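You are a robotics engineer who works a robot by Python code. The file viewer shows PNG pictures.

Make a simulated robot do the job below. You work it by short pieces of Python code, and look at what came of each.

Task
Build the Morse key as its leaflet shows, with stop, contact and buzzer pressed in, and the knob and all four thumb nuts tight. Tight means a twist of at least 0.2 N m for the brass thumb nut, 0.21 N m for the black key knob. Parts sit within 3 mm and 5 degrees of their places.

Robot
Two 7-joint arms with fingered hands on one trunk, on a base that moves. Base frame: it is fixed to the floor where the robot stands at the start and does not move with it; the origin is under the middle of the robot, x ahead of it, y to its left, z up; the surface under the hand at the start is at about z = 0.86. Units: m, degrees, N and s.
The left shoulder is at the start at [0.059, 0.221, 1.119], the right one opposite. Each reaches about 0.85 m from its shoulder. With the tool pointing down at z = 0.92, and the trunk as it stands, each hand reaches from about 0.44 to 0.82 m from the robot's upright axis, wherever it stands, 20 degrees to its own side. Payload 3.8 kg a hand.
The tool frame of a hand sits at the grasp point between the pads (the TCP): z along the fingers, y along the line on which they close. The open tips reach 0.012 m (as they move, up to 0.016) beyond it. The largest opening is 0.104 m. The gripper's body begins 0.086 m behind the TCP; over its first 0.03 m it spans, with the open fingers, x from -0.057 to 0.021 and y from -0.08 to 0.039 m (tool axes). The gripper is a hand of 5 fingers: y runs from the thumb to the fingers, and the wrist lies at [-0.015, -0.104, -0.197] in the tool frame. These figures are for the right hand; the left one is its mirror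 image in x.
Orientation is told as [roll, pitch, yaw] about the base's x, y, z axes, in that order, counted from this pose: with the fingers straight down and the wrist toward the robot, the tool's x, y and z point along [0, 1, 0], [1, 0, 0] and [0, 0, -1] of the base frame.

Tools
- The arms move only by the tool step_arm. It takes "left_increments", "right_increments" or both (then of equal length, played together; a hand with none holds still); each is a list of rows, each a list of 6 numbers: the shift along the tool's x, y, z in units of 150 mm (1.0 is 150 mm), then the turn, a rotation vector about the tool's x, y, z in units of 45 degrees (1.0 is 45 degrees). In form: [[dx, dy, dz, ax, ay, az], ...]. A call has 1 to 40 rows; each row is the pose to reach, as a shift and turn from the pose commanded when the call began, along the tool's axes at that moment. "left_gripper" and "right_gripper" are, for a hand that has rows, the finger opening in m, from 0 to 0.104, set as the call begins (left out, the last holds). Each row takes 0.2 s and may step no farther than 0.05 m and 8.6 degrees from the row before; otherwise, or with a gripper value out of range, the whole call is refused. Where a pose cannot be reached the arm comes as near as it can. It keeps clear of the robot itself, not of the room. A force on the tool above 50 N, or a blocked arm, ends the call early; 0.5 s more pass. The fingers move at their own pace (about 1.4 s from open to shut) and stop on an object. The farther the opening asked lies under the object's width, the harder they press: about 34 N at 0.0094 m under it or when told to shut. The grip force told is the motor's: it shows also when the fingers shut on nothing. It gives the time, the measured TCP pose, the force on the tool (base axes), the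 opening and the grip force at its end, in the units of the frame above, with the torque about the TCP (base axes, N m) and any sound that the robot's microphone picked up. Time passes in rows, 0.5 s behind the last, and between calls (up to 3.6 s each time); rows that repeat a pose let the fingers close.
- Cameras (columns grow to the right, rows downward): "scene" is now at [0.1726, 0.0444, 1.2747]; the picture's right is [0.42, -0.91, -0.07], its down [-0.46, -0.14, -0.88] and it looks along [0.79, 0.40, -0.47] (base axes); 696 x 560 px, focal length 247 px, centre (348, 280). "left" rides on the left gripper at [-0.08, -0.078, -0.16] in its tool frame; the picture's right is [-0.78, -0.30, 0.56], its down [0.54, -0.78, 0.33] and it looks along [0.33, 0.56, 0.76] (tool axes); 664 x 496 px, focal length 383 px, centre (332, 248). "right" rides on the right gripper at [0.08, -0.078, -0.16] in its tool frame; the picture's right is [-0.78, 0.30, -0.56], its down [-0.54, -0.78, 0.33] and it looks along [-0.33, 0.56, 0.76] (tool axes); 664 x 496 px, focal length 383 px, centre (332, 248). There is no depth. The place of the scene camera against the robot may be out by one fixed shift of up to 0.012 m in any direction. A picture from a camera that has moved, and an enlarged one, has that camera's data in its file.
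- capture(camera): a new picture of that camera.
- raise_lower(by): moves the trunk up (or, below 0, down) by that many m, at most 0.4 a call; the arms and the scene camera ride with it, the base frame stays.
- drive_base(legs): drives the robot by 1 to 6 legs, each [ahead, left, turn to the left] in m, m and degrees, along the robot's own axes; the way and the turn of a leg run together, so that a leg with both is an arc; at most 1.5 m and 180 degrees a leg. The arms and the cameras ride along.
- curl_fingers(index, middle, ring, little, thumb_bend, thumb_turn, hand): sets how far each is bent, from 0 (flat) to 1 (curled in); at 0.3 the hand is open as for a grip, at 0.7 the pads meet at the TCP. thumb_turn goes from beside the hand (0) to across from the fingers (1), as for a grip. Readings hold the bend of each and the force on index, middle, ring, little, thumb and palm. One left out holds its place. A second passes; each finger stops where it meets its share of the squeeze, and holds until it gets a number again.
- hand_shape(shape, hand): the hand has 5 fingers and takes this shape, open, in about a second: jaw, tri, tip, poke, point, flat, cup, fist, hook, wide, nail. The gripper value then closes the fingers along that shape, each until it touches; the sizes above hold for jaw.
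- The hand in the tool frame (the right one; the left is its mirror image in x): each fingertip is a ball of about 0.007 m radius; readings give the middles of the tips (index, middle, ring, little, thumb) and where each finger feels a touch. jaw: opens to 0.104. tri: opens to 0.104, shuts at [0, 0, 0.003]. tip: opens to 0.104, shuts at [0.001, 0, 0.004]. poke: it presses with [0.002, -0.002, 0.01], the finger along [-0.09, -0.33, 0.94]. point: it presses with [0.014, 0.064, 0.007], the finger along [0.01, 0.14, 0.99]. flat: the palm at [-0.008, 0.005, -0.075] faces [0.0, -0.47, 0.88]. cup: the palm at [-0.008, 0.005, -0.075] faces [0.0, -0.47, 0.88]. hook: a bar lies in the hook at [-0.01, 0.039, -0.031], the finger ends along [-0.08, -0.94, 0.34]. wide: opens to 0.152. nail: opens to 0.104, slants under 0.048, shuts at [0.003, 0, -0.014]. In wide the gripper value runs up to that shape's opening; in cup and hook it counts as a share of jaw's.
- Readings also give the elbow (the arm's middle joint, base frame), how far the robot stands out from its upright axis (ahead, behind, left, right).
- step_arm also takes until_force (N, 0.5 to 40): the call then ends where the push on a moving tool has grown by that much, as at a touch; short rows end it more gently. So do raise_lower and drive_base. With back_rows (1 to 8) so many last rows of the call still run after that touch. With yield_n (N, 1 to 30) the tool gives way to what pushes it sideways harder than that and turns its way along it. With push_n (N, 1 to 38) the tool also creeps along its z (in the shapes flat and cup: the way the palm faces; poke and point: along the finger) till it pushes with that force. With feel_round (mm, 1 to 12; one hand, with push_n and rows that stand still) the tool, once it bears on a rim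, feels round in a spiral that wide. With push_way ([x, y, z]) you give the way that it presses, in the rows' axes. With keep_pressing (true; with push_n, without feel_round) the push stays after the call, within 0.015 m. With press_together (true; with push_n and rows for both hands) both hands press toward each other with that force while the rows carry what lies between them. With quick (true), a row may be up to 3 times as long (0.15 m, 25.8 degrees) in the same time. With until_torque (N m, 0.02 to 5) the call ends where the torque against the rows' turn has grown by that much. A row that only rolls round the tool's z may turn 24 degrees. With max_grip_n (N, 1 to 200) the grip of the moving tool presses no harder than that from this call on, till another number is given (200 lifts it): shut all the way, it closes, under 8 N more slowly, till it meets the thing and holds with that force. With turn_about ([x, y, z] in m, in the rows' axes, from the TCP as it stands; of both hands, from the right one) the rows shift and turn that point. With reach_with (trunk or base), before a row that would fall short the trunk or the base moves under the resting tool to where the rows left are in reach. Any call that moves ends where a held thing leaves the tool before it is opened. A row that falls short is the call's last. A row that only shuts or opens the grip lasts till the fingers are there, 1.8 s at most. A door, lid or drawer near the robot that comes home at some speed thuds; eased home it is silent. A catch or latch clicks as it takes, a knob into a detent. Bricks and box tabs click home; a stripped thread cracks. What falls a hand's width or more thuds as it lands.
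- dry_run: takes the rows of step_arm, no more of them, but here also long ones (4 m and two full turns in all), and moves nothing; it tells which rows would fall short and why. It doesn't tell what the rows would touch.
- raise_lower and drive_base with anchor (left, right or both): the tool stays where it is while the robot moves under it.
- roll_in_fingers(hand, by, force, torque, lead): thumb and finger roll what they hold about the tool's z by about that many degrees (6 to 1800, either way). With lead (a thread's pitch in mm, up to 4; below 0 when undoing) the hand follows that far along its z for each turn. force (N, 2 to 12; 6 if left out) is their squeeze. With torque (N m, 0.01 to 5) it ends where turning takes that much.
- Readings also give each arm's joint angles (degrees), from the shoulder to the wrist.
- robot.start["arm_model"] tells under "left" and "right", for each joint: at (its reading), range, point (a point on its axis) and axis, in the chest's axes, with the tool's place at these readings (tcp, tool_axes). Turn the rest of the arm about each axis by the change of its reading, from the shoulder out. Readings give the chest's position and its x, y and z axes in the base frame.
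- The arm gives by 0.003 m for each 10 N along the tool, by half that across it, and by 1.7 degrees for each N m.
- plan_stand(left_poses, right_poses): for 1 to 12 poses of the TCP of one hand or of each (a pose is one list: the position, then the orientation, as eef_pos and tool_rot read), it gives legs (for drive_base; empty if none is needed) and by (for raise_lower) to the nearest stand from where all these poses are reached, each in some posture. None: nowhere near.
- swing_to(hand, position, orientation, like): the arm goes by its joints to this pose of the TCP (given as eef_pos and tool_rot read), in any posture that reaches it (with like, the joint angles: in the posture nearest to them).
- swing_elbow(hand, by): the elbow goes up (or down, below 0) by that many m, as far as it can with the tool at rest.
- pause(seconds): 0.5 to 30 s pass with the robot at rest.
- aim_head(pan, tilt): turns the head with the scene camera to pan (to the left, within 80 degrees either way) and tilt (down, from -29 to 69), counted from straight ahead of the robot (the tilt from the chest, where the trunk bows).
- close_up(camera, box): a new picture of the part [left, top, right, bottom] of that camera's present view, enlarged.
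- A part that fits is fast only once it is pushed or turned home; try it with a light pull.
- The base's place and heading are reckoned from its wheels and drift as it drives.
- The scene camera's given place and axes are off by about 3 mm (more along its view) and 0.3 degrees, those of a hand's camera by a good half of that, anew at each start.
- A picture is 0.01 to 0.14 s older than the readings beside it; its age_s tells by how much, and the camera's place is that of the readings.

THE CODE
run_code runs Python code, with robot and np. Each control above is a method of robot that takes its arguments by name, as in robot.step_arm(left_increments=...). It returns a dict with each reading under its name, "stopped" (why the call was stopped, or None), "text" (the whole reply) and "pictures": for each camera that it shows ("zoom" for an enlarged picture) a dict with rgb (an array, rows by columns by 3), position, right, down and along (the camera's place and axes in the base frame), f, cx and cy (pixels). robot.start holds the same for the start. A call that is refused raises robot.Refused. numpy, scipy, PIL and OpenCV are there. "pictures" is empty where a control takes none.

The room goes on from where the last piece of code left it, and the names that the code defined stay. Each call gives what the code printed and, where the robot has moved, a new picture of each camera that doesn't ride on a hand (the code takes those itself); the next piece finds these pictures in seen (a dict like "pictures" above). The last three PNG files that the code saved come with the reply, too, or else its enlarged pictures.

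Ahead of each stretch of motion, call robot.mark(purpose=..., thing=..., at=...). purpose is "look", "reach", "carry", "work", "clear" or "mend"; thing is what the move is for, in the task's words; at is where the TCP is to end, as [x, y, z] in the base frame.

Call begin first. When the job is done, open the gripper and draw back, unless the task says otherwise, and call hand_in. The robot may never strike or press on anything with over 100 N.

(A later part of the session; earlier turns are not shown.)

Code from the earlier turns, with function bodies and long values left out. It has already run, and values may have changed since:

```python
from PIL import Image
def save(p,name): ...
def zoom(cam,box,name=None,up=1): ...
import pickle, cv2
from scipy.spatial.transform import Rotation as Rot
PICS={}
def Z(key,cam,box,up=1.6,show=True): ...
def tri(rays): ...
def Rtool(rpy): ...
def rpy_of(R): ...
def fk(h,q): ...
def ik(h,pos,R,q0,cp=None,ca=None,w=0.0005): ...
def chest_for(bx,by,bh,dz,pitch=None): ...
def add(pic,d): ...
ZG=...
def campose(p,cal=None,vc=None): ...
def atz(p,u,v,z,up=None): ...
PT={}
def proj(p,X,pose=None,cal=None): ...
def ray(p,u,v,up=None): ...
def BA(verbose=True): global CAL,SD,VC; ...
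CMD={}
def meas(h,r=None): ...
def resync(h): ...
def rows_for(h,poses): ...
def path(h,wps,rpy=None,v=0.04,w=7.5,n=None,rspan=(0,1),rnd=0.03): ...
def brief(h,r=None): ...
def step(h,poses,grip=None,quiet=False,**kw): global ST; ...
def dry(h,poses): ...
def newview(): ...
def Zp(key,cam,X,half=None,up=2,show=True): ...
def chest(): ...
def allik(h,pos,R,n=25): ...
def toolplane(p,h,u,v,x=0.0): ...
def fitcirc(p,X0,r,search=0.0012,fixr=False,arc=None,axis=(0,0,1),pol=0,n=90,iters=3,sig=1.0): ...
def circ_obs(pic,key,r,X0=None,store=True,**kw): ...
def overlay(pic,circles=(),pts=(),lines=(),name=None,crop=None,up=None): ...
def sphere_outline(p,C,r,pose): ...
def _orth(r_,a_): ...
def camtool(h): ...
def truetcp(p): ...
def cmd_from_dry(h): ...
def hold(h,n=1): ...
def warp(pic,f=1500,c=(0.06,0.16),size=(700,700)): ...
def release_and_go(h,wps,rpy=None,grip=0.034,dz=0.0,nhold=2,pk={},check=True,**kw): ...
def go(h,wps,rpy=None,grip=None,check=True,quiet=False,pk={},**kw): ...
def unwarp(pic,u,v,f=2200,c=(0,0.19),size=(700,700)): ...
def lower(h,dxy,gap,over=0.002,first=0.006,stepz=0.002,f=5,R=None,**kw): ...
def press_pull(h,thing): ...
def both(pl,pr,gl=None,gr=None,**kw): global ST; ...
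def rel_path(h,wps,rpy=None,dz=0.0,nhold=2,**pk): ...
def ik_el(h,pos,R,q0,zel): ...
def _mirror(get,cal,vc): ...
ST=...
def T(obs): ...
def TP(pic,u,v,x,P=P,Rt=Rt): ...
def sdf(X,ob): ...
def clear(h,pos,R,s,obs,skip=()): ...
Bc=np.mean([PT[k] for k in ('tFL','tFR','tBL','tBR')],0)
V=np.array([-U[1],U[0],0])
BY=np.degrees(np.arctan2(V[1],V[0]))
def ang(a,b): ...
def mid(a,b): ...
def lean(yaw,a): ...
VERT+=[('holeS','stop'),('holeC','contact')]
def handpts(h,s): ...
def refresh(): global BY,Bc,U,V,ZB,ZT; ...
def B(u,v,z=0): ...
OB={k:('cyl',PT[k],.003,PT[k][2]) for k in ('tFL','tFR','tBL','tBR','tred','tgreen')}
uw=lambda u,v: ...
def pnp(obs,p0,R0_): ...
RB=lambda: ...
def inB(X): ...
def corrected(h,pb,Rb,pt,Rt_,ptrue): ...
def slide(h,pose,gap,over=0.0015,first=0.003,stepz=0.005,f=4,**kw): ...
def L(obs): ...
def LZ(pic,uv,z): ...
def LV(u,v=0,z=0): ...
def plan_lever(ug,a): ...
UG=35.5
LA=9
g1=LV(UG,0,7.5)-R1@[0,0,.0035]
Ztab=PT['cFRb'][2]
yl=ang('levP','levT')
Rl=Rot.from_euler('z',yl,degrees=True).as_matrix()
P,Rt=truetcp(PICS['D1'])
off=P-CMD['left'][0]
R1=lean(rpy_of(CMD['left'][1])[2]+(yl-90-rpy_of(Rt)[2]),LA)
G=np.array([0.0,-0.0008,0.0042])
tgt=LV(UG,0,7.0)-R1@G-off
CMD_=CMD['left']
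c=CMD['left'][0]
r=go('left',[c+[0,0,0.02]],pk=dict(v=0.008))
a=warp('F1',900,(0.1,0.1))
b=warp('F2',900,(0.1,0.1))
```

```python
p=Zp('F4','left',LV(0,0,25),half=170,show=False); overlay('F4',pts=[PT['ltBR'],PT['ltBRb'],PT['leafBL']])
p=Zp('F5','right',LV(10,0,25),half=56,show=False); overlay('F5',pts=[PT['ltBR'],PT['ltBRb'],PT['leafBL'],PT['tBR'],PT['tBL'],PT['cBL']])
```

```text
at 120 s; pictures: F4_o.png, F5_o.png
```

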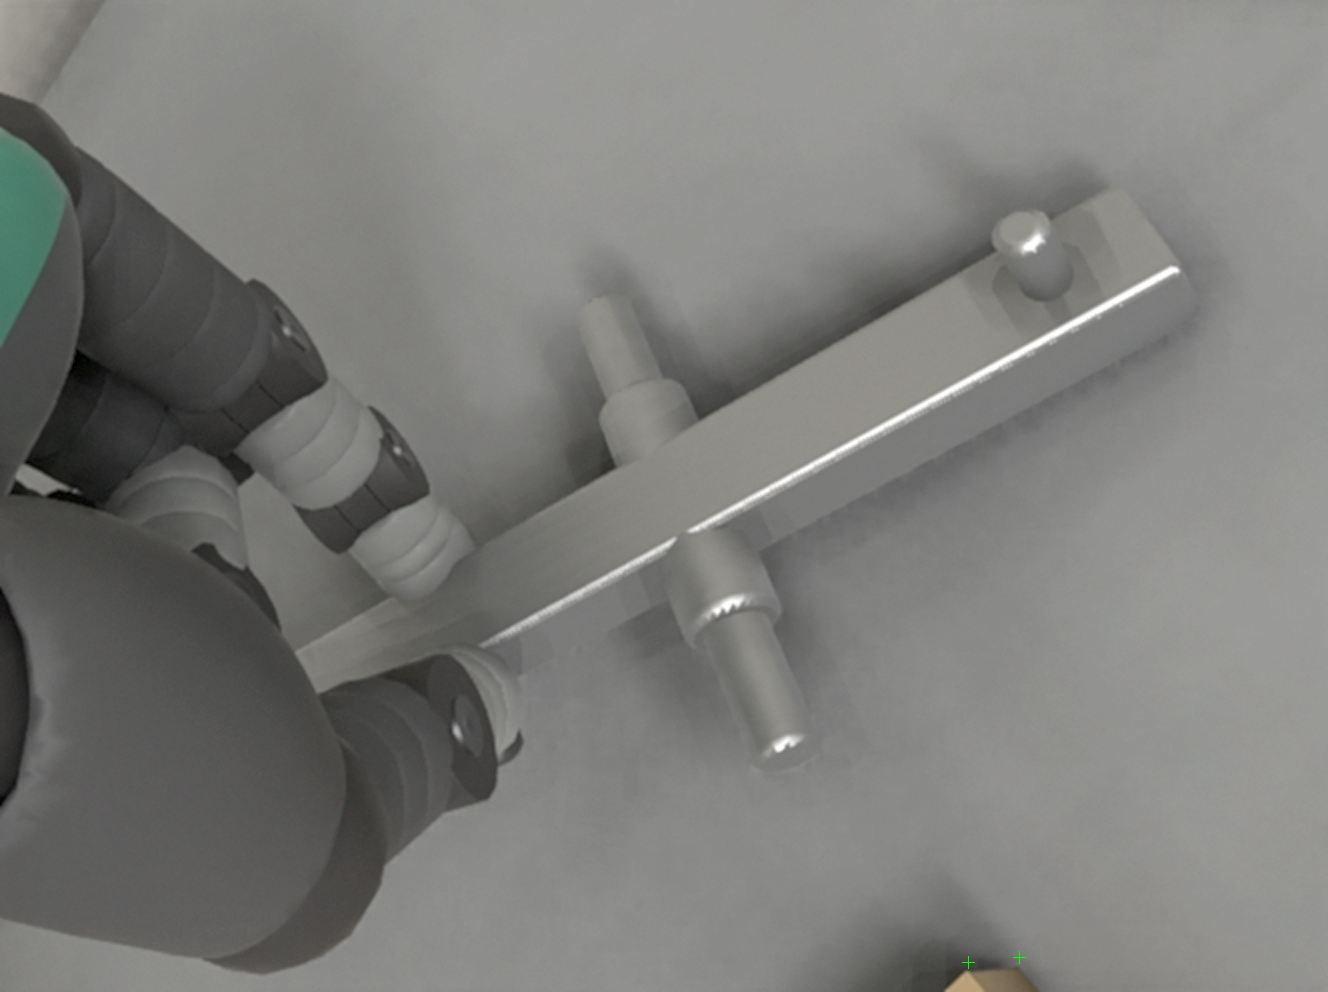

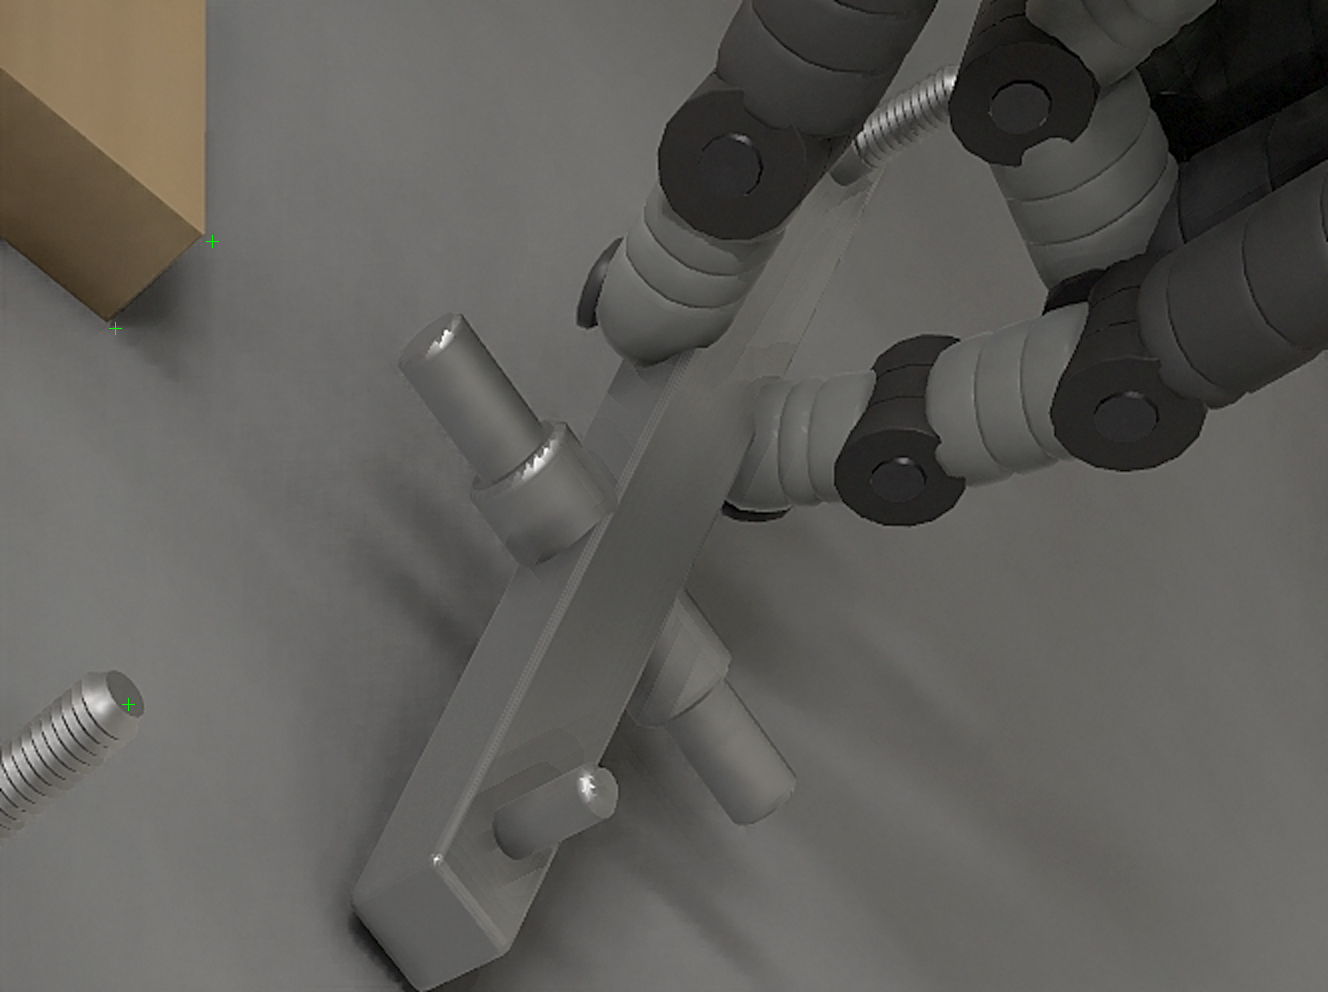

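```python
add('F4',{'ltBR':(968,970),'ltBRb':(1020,966)}); add('F5',{'ltBR':(204,234),'ltBRb':(107,321),'tBR':(123,693)}); BA(False); refresh()
LP={'P':(-49.8,0,17.5),'T':(76.2,0,22.4),'sft':(-61.4,6.2,5.5),'sbt':(-61.4,-6.2,5.5),'sfb':(-61.4,6.2,-5.4),'sbb':(-61.4,-6.2,-5.4),'lft':(86.7,6.3,5.5),'lbt':(86.7,-6.3,5.5),'lfb':(86.7,6.3,-5.4),'lbb':(86.7,-6.3,-5.4),'af':(0,33.8,0),'ab':(0,-33.8,0)}
def LO(d): return [(LP[k],uv) for k,uv in d.items()]
pl_,Rl_=pnp({'F4':LO({'P':(1020,228),'sft':(1176,271),'af':(789,756)}),'F5':LO({'P':(603,790),'sft':(437,860),'sbt':(510,950),'sfb':(352,903)}),'F3':LO({'P':(972,611),'sft':(1000,688),'af':(686,682),'T':(466,397),'lft':(404,458)})},LV(0,0,15),Rl)
print(Rl.T@(pl_-LV(0,0,5.5))*1000,np.degrees(Rot.from_matrix(Rl.T@Rl_).as_rotvec()))
for k in ('sfb','sbb'): print(k,(pl_+Rl_@np.array(LP[k])/1000)[2]-Ztab)
P,Rt=truetcp(PICS['F4']); ft=np.array(ST['left_fingertips'])
for i in (0,4): print(Rl_.T@(P+Rt@ft[i]-pl_)*1000)
```

```text
res mm [0.37 0.76 0.07 0.08 0.15 0.7  0.15 0.02 0.15 0.53 0.24 0.44]
[ 0.815  -0.55   12.9944] [  6.8064 -10.8747  -0.551 ]
sfb 0.002443844140246454
sbb 0.0009718218463492523
[ 35.4808 -11.7479   3.3094]
[36.6737  9.3421  4.2718]
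at 120 s; pictures: none, as the robot has not moved
```

```python
ST=robot.pause(seconds=1.5); brief('left')
p=Zp('G5','right',LV(10,0,25),half=56,show=False)
a=PICS['F5']['rgb'].astype(int); b=PICS['G5']['rgb'].astype(int)
Image.fromarray(np.hstack([PICS['F5']['rgb'],PICS['G5']['rgb']])).save('cmp.png')
```

```text
left t 121.0 pos [0.7344, 0.4793, 0.8917] rot [9.0, 0.1, -8.1] F [0.3, -0.7, -2.5] T [0.09, 0.01, -0.01] w 0.0066 g 33.7 ff [29.2, 0.1, 0.1, 0.1, 28.9, 0.0] stop: None
   index [-0.0009, 0.013, 0.0053] thumb [0.0006, -0.0078, 0.0018] q [102.2, 31.5, -121.5, 75.3, 69.7, -37.4, 41.8]
   | left_mean force: [-0.11, -0.11, -2.6]
   | left_touch: [[-0.0008, 0.0099, 0.004], -, -, -, [0.0004, -0.004, 0.002]]
   | right_mean force: [0.07, 0.26, -0.04]
at 121 s; pictures: scene, cmp.png
```

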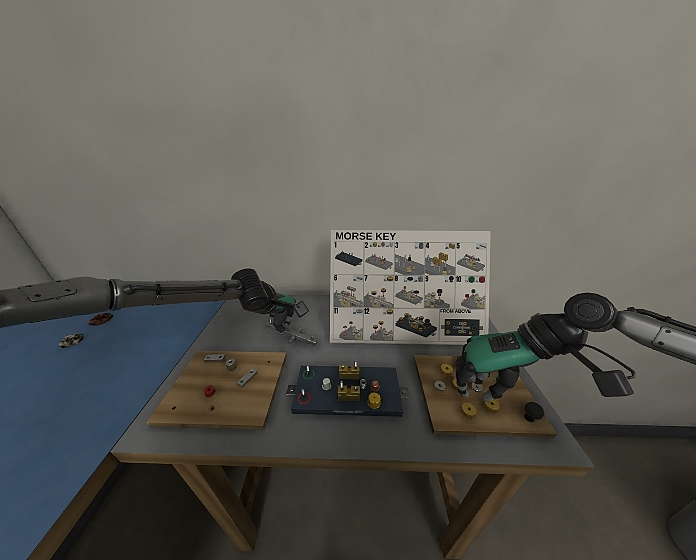

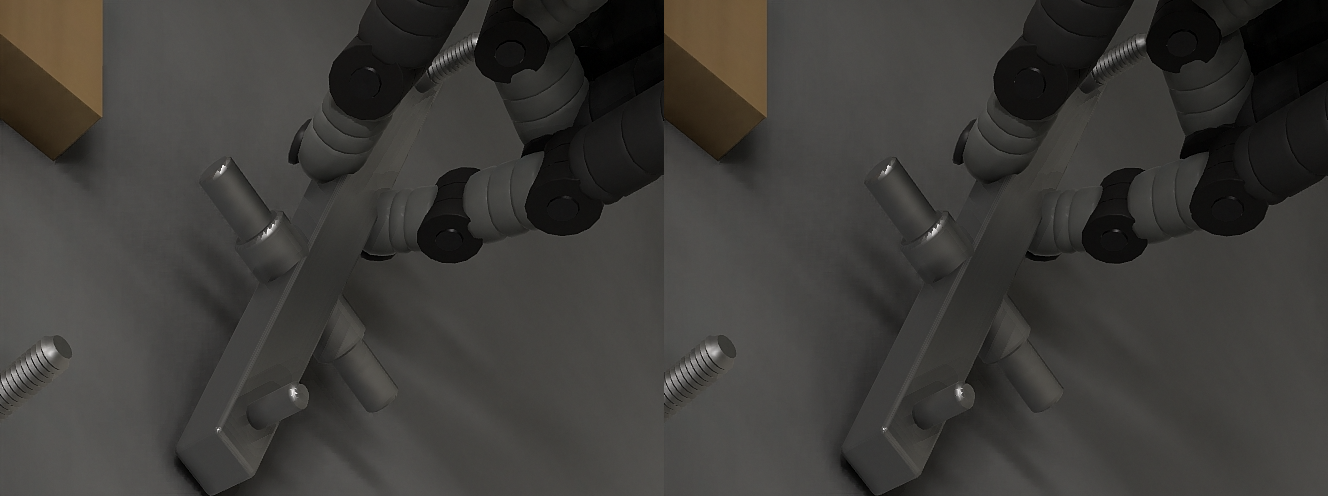

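```python
def chest2(bx,by,bh,cx,cz,pitch):
    Rb_=Rot.from_euler('z',bh,degrees=True).as_matrix(); return np.array([bx,by,0])+Rb_@[cx,-0.0016,cz],Rb_@Rot.from_euler('y',pitch,degrees=True).as_matrix()
print(ST['chest position'],ST['robot x, y, heading'],ST['stands out'])
cands={'now':(0.1141,0.2141,8.7,-0.0069,1.208,4.8),'trunk-8':(0.1141,0.2141,8.7,0.019,1.126,9.9),'trunk-15':(0.1141,0.2141,8.7,0.04,1.054,14.3),
 'rot-10':(0.1141,0.2141,-1.3,-0.0069,1.208,4.8),'rot-16':(0.1141,0.2141,-7.3,-0.0069,1.208,4.8),'fwd4':(0.1536,0.22,8.7,-0.0069,1.208,4.8)}
for n,cc in cands.items():
    out=[]
    for pitch in (0,-3):
      for z in (0.028,0.08):
        R=Rtool([0,0,BY-180])@Rot.from_euler('x',pitch,degrees=True).as_matrix()
        qq,e,m=ik('left',B(39,0,z*1000),R,np.array([84,-4,-85,33,111,-106,-146.]),*chest2(*cc)); out.append('e%.2f q4 %.0f q6 %.0f m%.0f'%(e,qq[3],qq[5],m))
    print(n,out)
```

```text
[0.109, 0.2114, 1.2052] [0.1141, 0.2141, 8.7] [0.696, 0.392, 0.432, 0.564]
now ['e0.71 q4 11 q6 -111 m2', 'e0.29 q4 11 q6 -115 m0', 'e1.41 q4 11 q6 -112 m3', 'e0.97 q4 11 q6 -115 m0']
trunk-8 ['e0.00 q4 40 q6 -113 m2', 'e0.00 q4 40 q6 -115 m0', 'e0.00 q4 32 q6 -115 m0', 'e0.00 q4 32 q6 -115 m0']
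trunk-15 ['e0.00 q4 50 q6 -115 m0', 'e0.00 q4 45 q6 -115 m0', 'e0.00 q4 45 q6 -115 m0', 'e0.20 q4 42 q6 -115 m0']
rot-10 ['e0.00 q4 45 q6 -106 m9', 'e0.00 q4 49 q6 -108 m7', 'e0.00 q4 37 q6 -109 m6', 'e0.00 q4 43 q6 -111 m4']
rot-16 ['e0.00 q4 57 q6 -102 m13', 'e0.00 q4 60 q6 -105 m10', 'e0.00 q4 52 q6 -105 m10', 'e0.00 q4 56 q6 -108 m7']
fwd4 ['e0.00 q4 43 q6 -106 m9', 'e0.00 q4 47 q6 -108 m7', 'e0.00 q4 36 q6 -110 m5', 'e0.00 q4 41 q6 -112 m3']
at 121 s; pictures: none, as the robot has not moved
```

```python
robot.mark(purpose="mend",thing="lever",at=[0.734,0.4796,0.904])
c=CMD['left'][0]
r=go('left',[c+[0,0,0.012]],pk=dict(v=0.008))
p=Zp('H5','right',LV(0,0,25),half=56,show=False); p=Zp('H4','left',LV(0,0,35),half=170,show=False)
a=warp('F4',900,(0.15,0.1)); b=warp('H4',900,(0.15,0.1)); Image.fromarray(np.hstack([a,b])).save('cmp.png'); overlay('H5',up=1)
```

```text
left t 121.9 pos [0.7351, 0.4793, 0.9047] rot [9.0, 0.0, -8.1] F [0.9, 0.4, -2.6] T [0.04, -0.03, -0.01] w 0.0066 g 34.1 ff [29.1, 0.0, 0.0, 0.0, 29.0, 0.0] stop: None
   index [-0.0009, 0.013, 0.0053] thumb [0.0006, -0.0078, 0.0018] q [103.3, 32.2, -120.9, 76.2, 70.5, -38.5, 40.8]
   | left_touch: [[-0.0013, 0.0096, 0.0041], -, -, -, [-0.0001, -0.0033, 0.002]]
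   | left joints allow a turn about the tool's z of: [60.0, -90.0]
at 122 s; pictures: scene, cmp.png, H5_o.png
```

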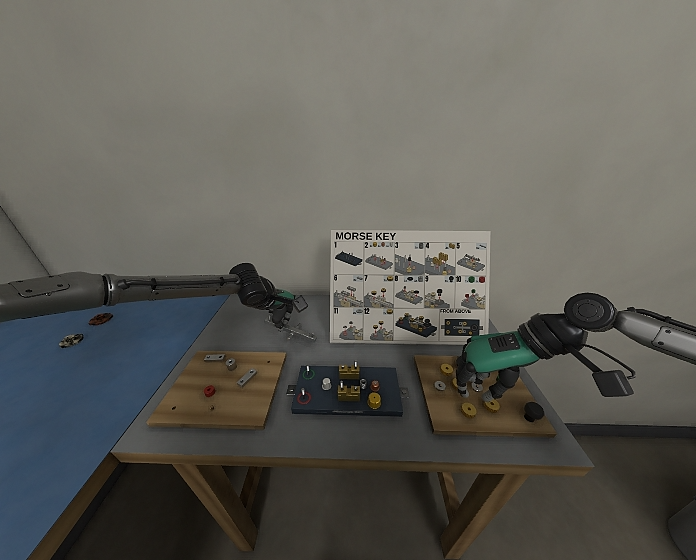

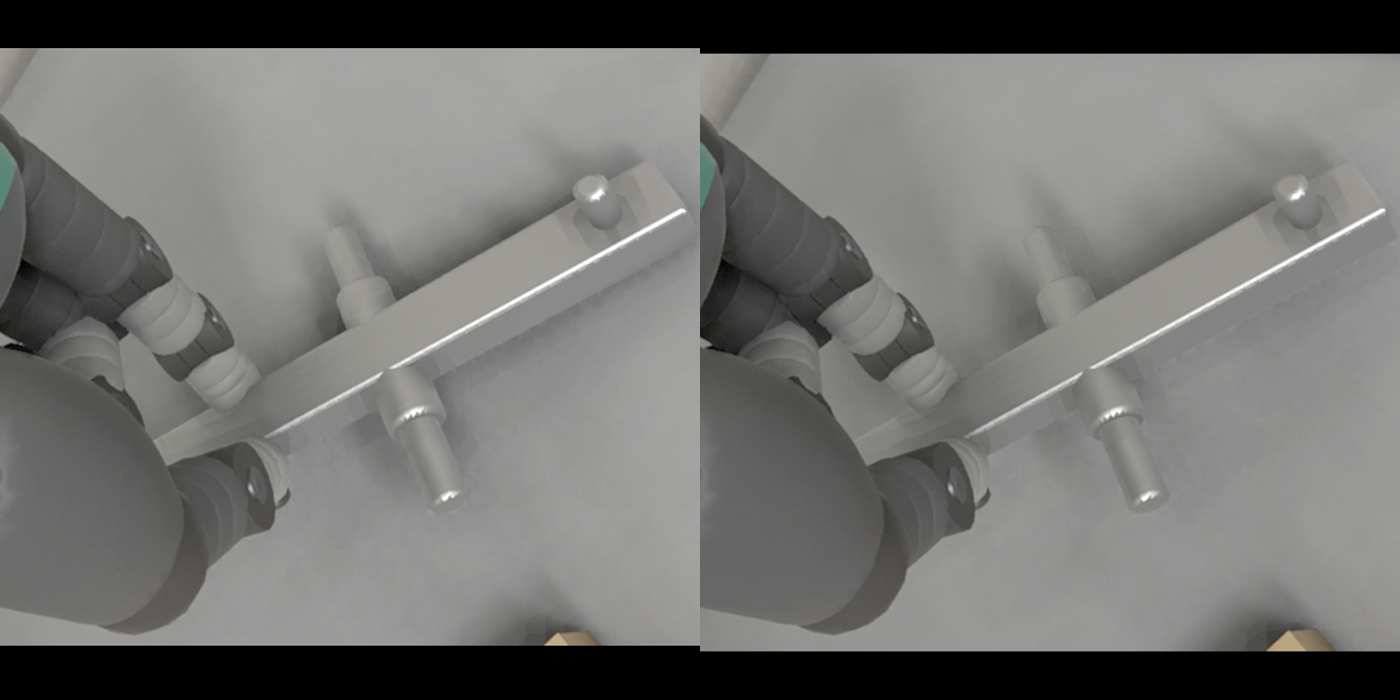

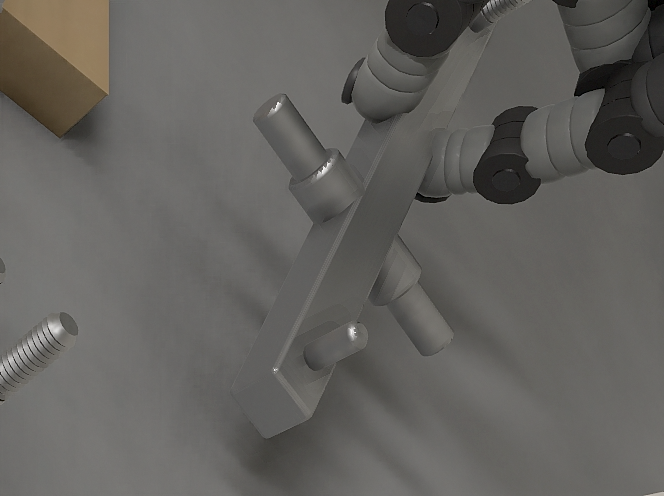

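```python
robot.mark(purpose="mend",thing="lever",at=[0.734,0.4796,0.8745])
c=CMD['left'][0].copy(); R=CMD['left'][1]; print(c)
r=step('left',[(np.r_[c[:2],z],R) for z in np.linspace(c[2]-0.005,0.8742,7)],until_force=9)
if r['stopped']: CMD['left']=(cmd_from_dry('left'),R); print(CMD['left'][0])
robot.mark(purpose="carry",thing="lever",at=[float(x) for x in B(UG,0,28)])
r=go('left',[np.r_[c[:2],0.905]],pk=dict(v=0.015))
p=Zp('I5','right',LV(0,0,35),half=56,show=False); p=Zp('I4','left',LV(0,0,35),half=170,show=False); p=Zp('I3','scene',LV(15,0,35),show=False)
overlay('I4',pts=[PT['ltBR'],PT['ltBRb']]); overlay('I5',pts=[PT['ltBR'],PT['ltBRb'],PT['tBR']]); overlay('I3',crop=(300,250,1100,850))
```

```text
[0.734  0.4796 0.9045]
left t 123.8 pos [0.7335, 0.4795, 0.8746] rot [8.9, 0.0, -8.1] F [-0.2, -0.2, -1.4] T [0.01, -0.02, -0.01] w 0.0071 g 34.0 ff [29.8, 0.0, 0.1, 0.0, 29.5, 0.0] stop: None
   index [0.0002, 0.0136, 0.0036] thumb [0.0002, -0.0083, 0.0017] q [99.7, 31.0, -120.9, 73.9, 67.8, -36.3, 42.6]
   | left_touch: [[0.0, 0.0094, 0.0045], -, -, -, [-0.0005, -0.0044, 0.0023]]
   | left joints allow a turn about the tool's z of: [10.0, -90.0]
left t 124.8 pos [0.733, 0.4799, 0.9059] rot [9.0, 0.0, -8.1] F [0.7, 0.2, -2.9] T [0.04, 0.01, -0.02] w 0.0071 g 33.6 ff [29.6, 0.0, 0.0, 0.0, 29.3, 0.0] stop: None
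   index [0.0002, 0.0136, 0.0036] thumb [0.0002, -0.0083, 0.0017] q [102.9, 32.3, -120.5, 76.2, 70.1, -38.7, 40.9]
   | left_touch: [[0.0003, 0.0101, 0.0036], -, -, -, [0.0004, -0.0037, 0.0017]]
   | left joints allow a turn about the tool's z of: [60.0, -100.0]
at 125 s; pictures: scene, I4_o.png, I5_o.png, I3_o.png
```

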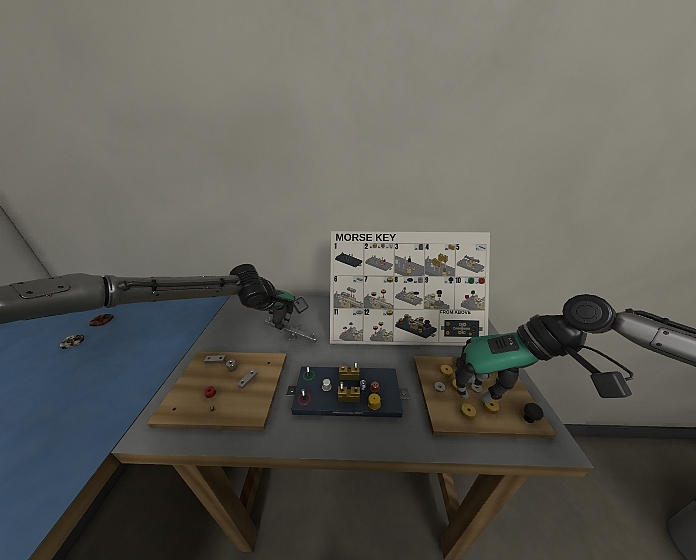

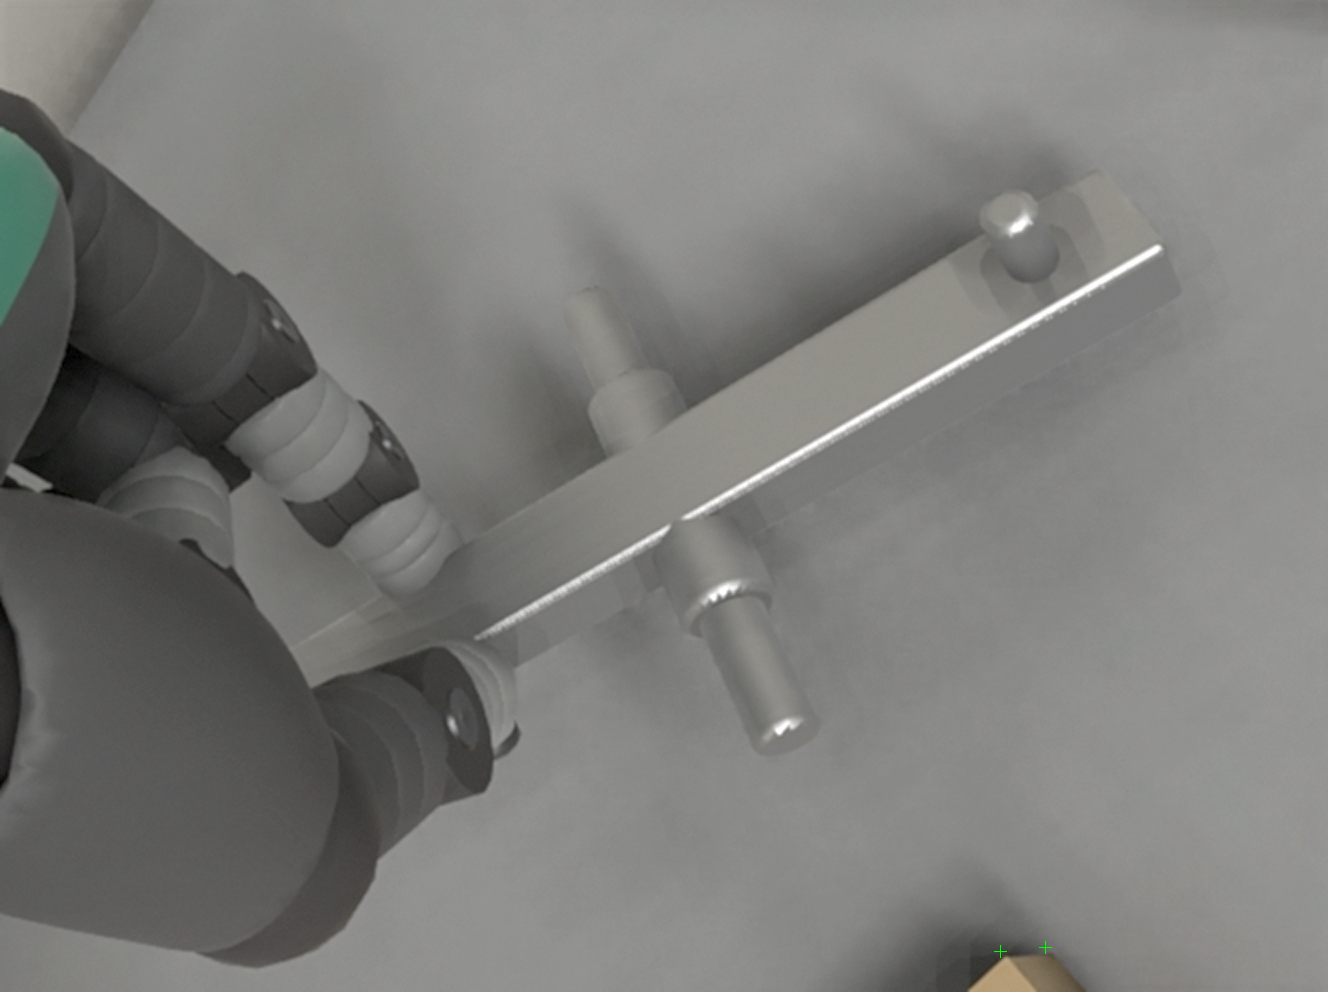

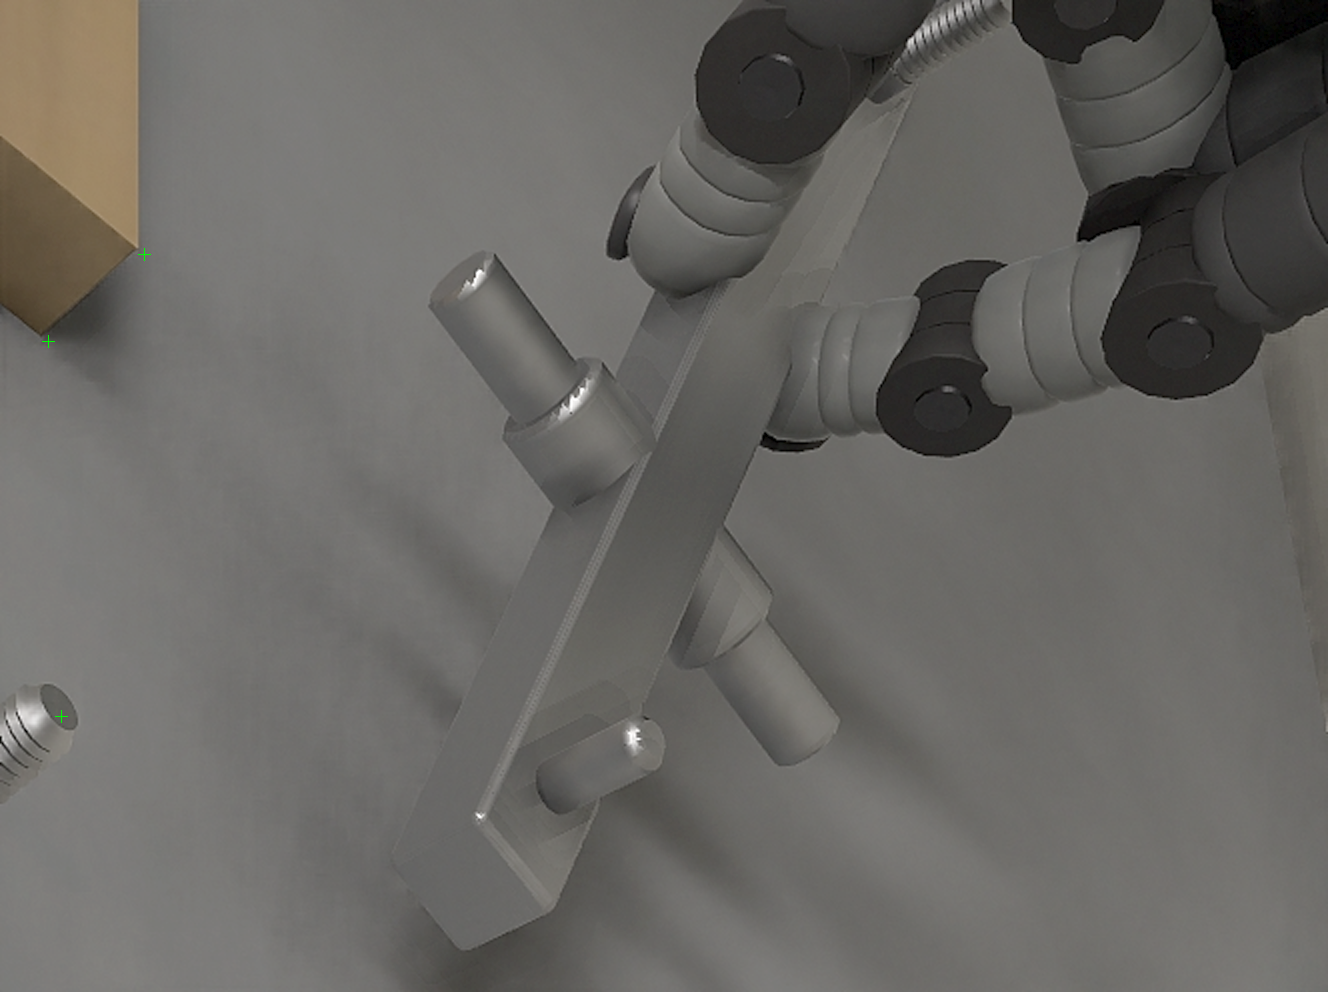

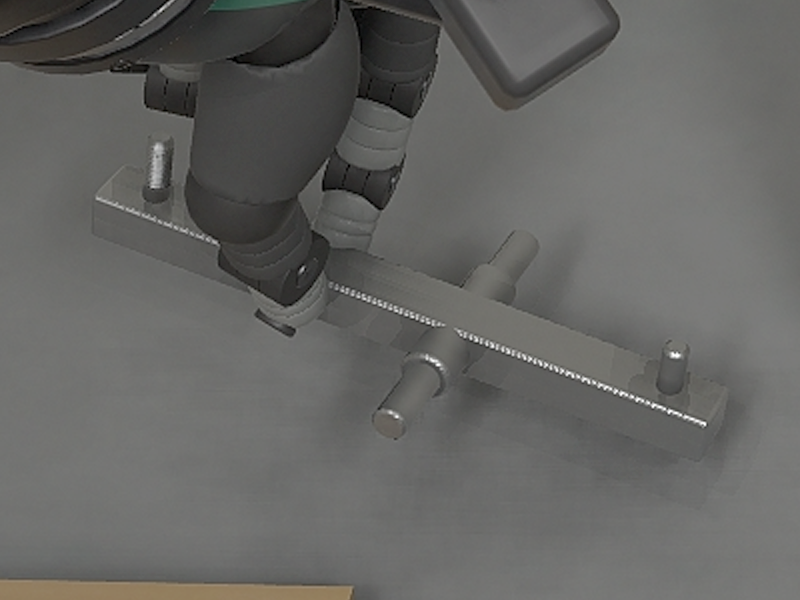

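```python
add('I4',{'ltBR':(1006,958),'ltBRb':(1051,955)}); add('I5',{'ltBR':(137,247),'ltBRb':(41,334),'tBR':(57,706)}); BA(False); refresh()
pl_,Rl_=pnp({'I4':LO({'P':(1006,210),'sft':(1160,249),'af':(789,739),'sfb':(1181,291)}),'I5':LO({'P':(650,740),'sft':(481,817),'sbt':(553,907),'sbb':(464,950),'af':(461,279)}),'I3':LO({'P':(976,597),'sft':(1006,674),'af':(688,675),'T':(460,388),'lft':(396,449),'lfb':(394,483)})},LV(0,0,30),Rl)
print(Rl.T@(pl_-LV(0,0,5.5))*1000,np.degrees(Rot.from_matrix(Rl.T@Rl_).as_rotvec()))
P,Rt=truetcp(PICS['I4']); ft=np.array(ST['left_fingertips'])
for i in (0,4): print(Rl_.T@(P+Rt@ft[i]-pl_)*1000)
lev_t=(Rt.T@(pl_-P),Rt.T@Rl_); off=P-CMD['left'][0]; print(lev_t[0],off)
def lever_pose(a,pitch,h):
    """hand pose that puts the axle's middle h mm over the board, bar along U"""
    R=Rtool([0,0,BY-180])@Rot.from_euler('yx',[a,pitch],degrees=True).as_matrix()
    for _ in range(3):
        ax=(R@lev_t[1])[:,1]; dyaw=np.degrees(np.arctan2(V[1],V[0])-np.arctan2(ax[1],ax[0])); dyaw=(dyaw+180)%360-180; R=Rot.from_euler('z',dyaw,degrees=True).as_matrix()@R
    return B(0,0,h)-R@lev_t[0],R
s_=CMD['left']; c=s_[0]
for a,pitch in ((9,0),(9,-2),(9,-4),(12,-2),(12,-4),(6,0),(14,-6)):
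    g,R=lever_pose(a,pitch,22.5); e=rpy_of(R); e[2]=(e[2]+360)%360-360
    pp=path('left',[[c[0],c[1],0.99],[g[0],g[1],0.99]],e,n=28)+[(g+[0,0,z],R) for z in (0.06,0.04,0.02,0.01,0,-0.004)]
    t=robot.dry_run(left_increments=rows_for('left',pp))['text'].split('\n')[0]
    print(a,pitch,np.round(e,1),np.round(np.degrees(Rot.from_matrix(RB().T@R@lev_t[1]).as_rotvec()),1),clear('left',g+R@[0,0.0026,0],R,0.011,OB),clear('left',g+R@[0,0.001,0],R,0.0165,OB),t[:110])
```

```text
res mm [0.26 0.34 0.24 0.46 0.04 0.29 0.16 0.22 0.37 0.14 0.11 0.13 0.11 0.58 0.29]
[ 0.3138 -1.1401 26.2966] [  5.0293 -11.5413   0.833 ]
[ 36.4561 -12.1849   4.8323]
[36.6406  9.7965  4.7468]
[-0.0361  0.0012  0.0089] [0.     0.0002 0.0009]
9 0 [   9.     0.  -174.3] [  5.  -11.6  -0.5] (np.float64(6.2), 'tBR') (np.float64(5.7), 'tBR') every row is in reach
9 -2 [   9.    -2.  -174.2] [  3.  -11.5  -0.3] (np.float64(5.7), 'tBR') (np.float64(5.6), 'tBR') left hand would fall short: row 33, 34 (row 33: the arm is stretched; short by 0.011 m and 0.0 degrees; the la
9 -4 [   9.    -4.  -174.2] [  1.  -11.5  -0.1] (np.float64(5.3), 'tBR') (np.float64(5.8), 'tBR') left hand would fall short: row 29, 30, 31, 32, 33, 34 (row 29: joint 5, 6 at its end (1 is at the shoulder); 
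12 -2 [  12.    -2.  -174.5] [  2.9 -14.5  -0.4] (np.float64(4.6), 'tBR') (np.float64(4.5), 'tBR') every row is in reach
12 -4 [  12.    -4.  -174.5] [  0.9 -14.5  -0.1] (np.float64(4.2), 'tBR') (np.float64(4.5), 'tBR') left hand would fall short: row 31, 32, 33, 34 (row 31: joint 6 at its end (1 is at the shoulder); short by 0.
6 0 [   6.    0. -174.] [ 5.1 -8.6 -0.4] (np.float64(6.4), 'blkF') (np.float64(5.7), 'blkF') every row is in reach
14 -6 [  14.    -6.  -174.7] [ -1.1 -16.4   0.2] (np.float64(3.0), 'tBR') (np.float64(3.8), 'tBR') left hand would fall short: row 27, 28, 29, 30, 31, 32, 33, 34 (row 27: joint 5, 6 at its end (1 is at the sho
at 125 s; pictures: scene
```

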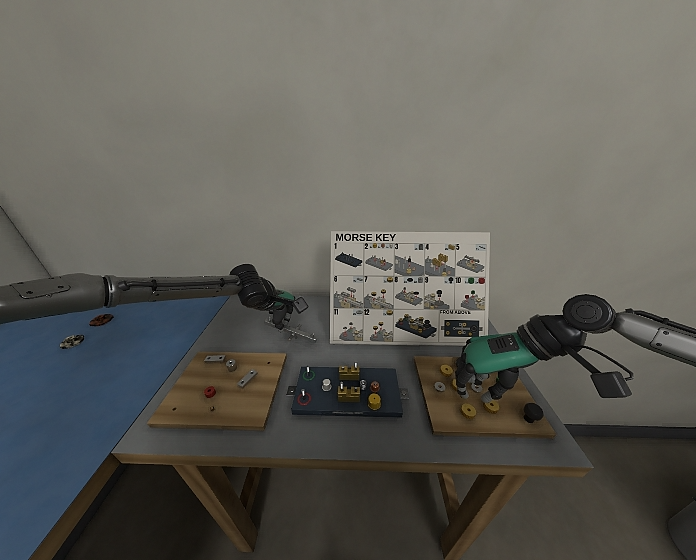

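```python
a=warp('F4',1500,(0.1,0.15),(800,700)); b=warp('I4',1500,(0.1,0.15),(800,700))
ea=cv2.Canny(cv2.GaussianBlur(a,(0,0),1.2),10,25); bb=b.copy(); bb[ea>0]=(255,0,0)
Image.fromarray(np.hstack([b,bb])).save('cmp.png')
print(lev_t[0]+lev_t[1]@np.array(LP['T'])/1000)
p=Zp('J5','right',P,half=28,show=False); overlay('J5',up=1.5)
```

```text
[ 0.039   0.0029 -0.0167]
at 125 s; pictures: cmp.png, J5_o.png
```

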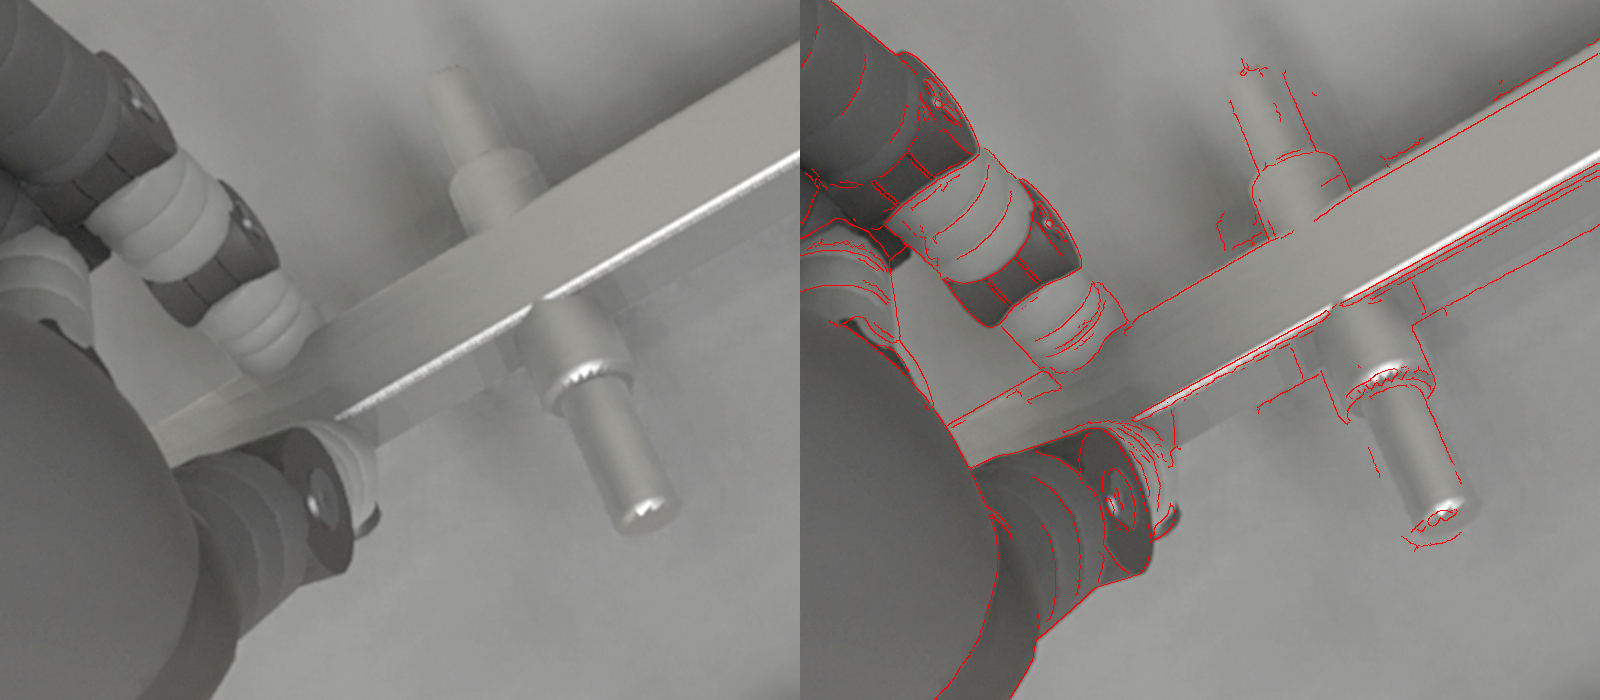

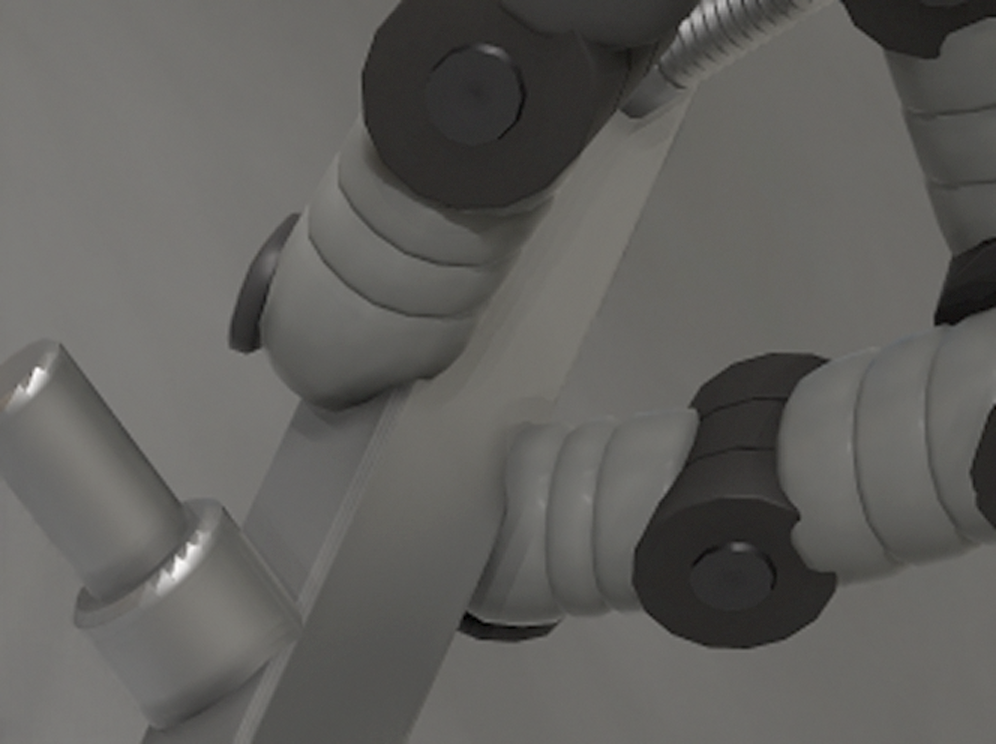

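```python
g,R=lever_pose(9.5,-0.5,43); e=rpy_of(R); e[2]=(e[2]+360)%360-360; c=CMD['left'][0]
pp=path('left',[[c[0]-0.005,c[1],0.99],[g[0],g[1],0.99],g],e,n=40,rspan=(0.08,0.84),rnd=0.025)
st=[np.degrees(np.linalg.norm(Rot.from_matrix(a[1].T@b[1]).as_rotvec())) for a,b in zip(pp[:-1],pp[1:])]; print(max(st))
# clearance of the lever's corners and axle ends along the way
LM=np.array([(u,v,-5.5) for u in np.linspace(-61,87,20) for v in (-6,6)]+[(0,v,-3.5) for v in np.linspace(-34,34,12)])/1000
cl=[min((sdf(p+(lev_t[0]+LM@lev_t[1].T)@R_.T,o)).min() for o in OB.values()) for p,R_ in pp]; print(np.round(np.array(cl[-14:])*1000))
t=robot.dry_run(left_increments=rows_for('left',pp))['text']; print(t[:100])
if t.startswith('every') and max(st)<8.55 and min(cl)>0.004:
    r=step('left',pp)
    X=B(10,0,40)
    p=Zp('K1','left',X,half=190,show=False); overlay('K1',pts=[PT[k] for k in ('tFL','tFR','tBL','tBR','buzz2','contact2','tred','tgreen','stop2')])
    p=Zp('K2','scene',X,show=False); p=Zp('K3','right',X,half=100,show=False)
    overlay('K2',crop=(200,250,1200,900),pts=[PT[k] for k in ('tFL','tFR','tBL','tBR','buzz2','contact2','stop2')]); overlay('K3',pts=[PT[k] for k in ('tFL','tFR','tBL','tBR','buzz2','contact2','stop2','tred','tgreen')])
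```

```text
7.810322718285603
[44. 42. 41. 39. 33. 26. 19. 14. 12. 10. 10. 10.  9.  9.]
every row is in reach
left fingertips at the last pose, as now bent (base frame): [[0.588, 0.244, 0.
left t 133.0 pos [0.6, 0.2467, 0.9369] rot [9.9, -0.7, -174.2] F [-0.3, 0.4, -2.8] T [-0.08, -0.02, -0.01] w 0.007 g 34.1 ff [28.4, 0.0, 0.0, 0.0, 28.2, 0.0] stop: None
   index [-0.0013, 0.0125, 0.0044] thumb [0.0002, -0.0083, 0.0017] q [88.4, -8.6, -92.6, 28.6, 117.4, -109.7, -145.1]
   | left_touch: [[-0.0005, 0.0101, 0.0038], -, -, -, [0.0002, -0.0039, 0.0018]]
   | left joints allow a turn about the tool's z of: [30.0, -120.0]
at 133 s; pictures: scene, K1_o.png, K2_o.png, K3_o.png
```

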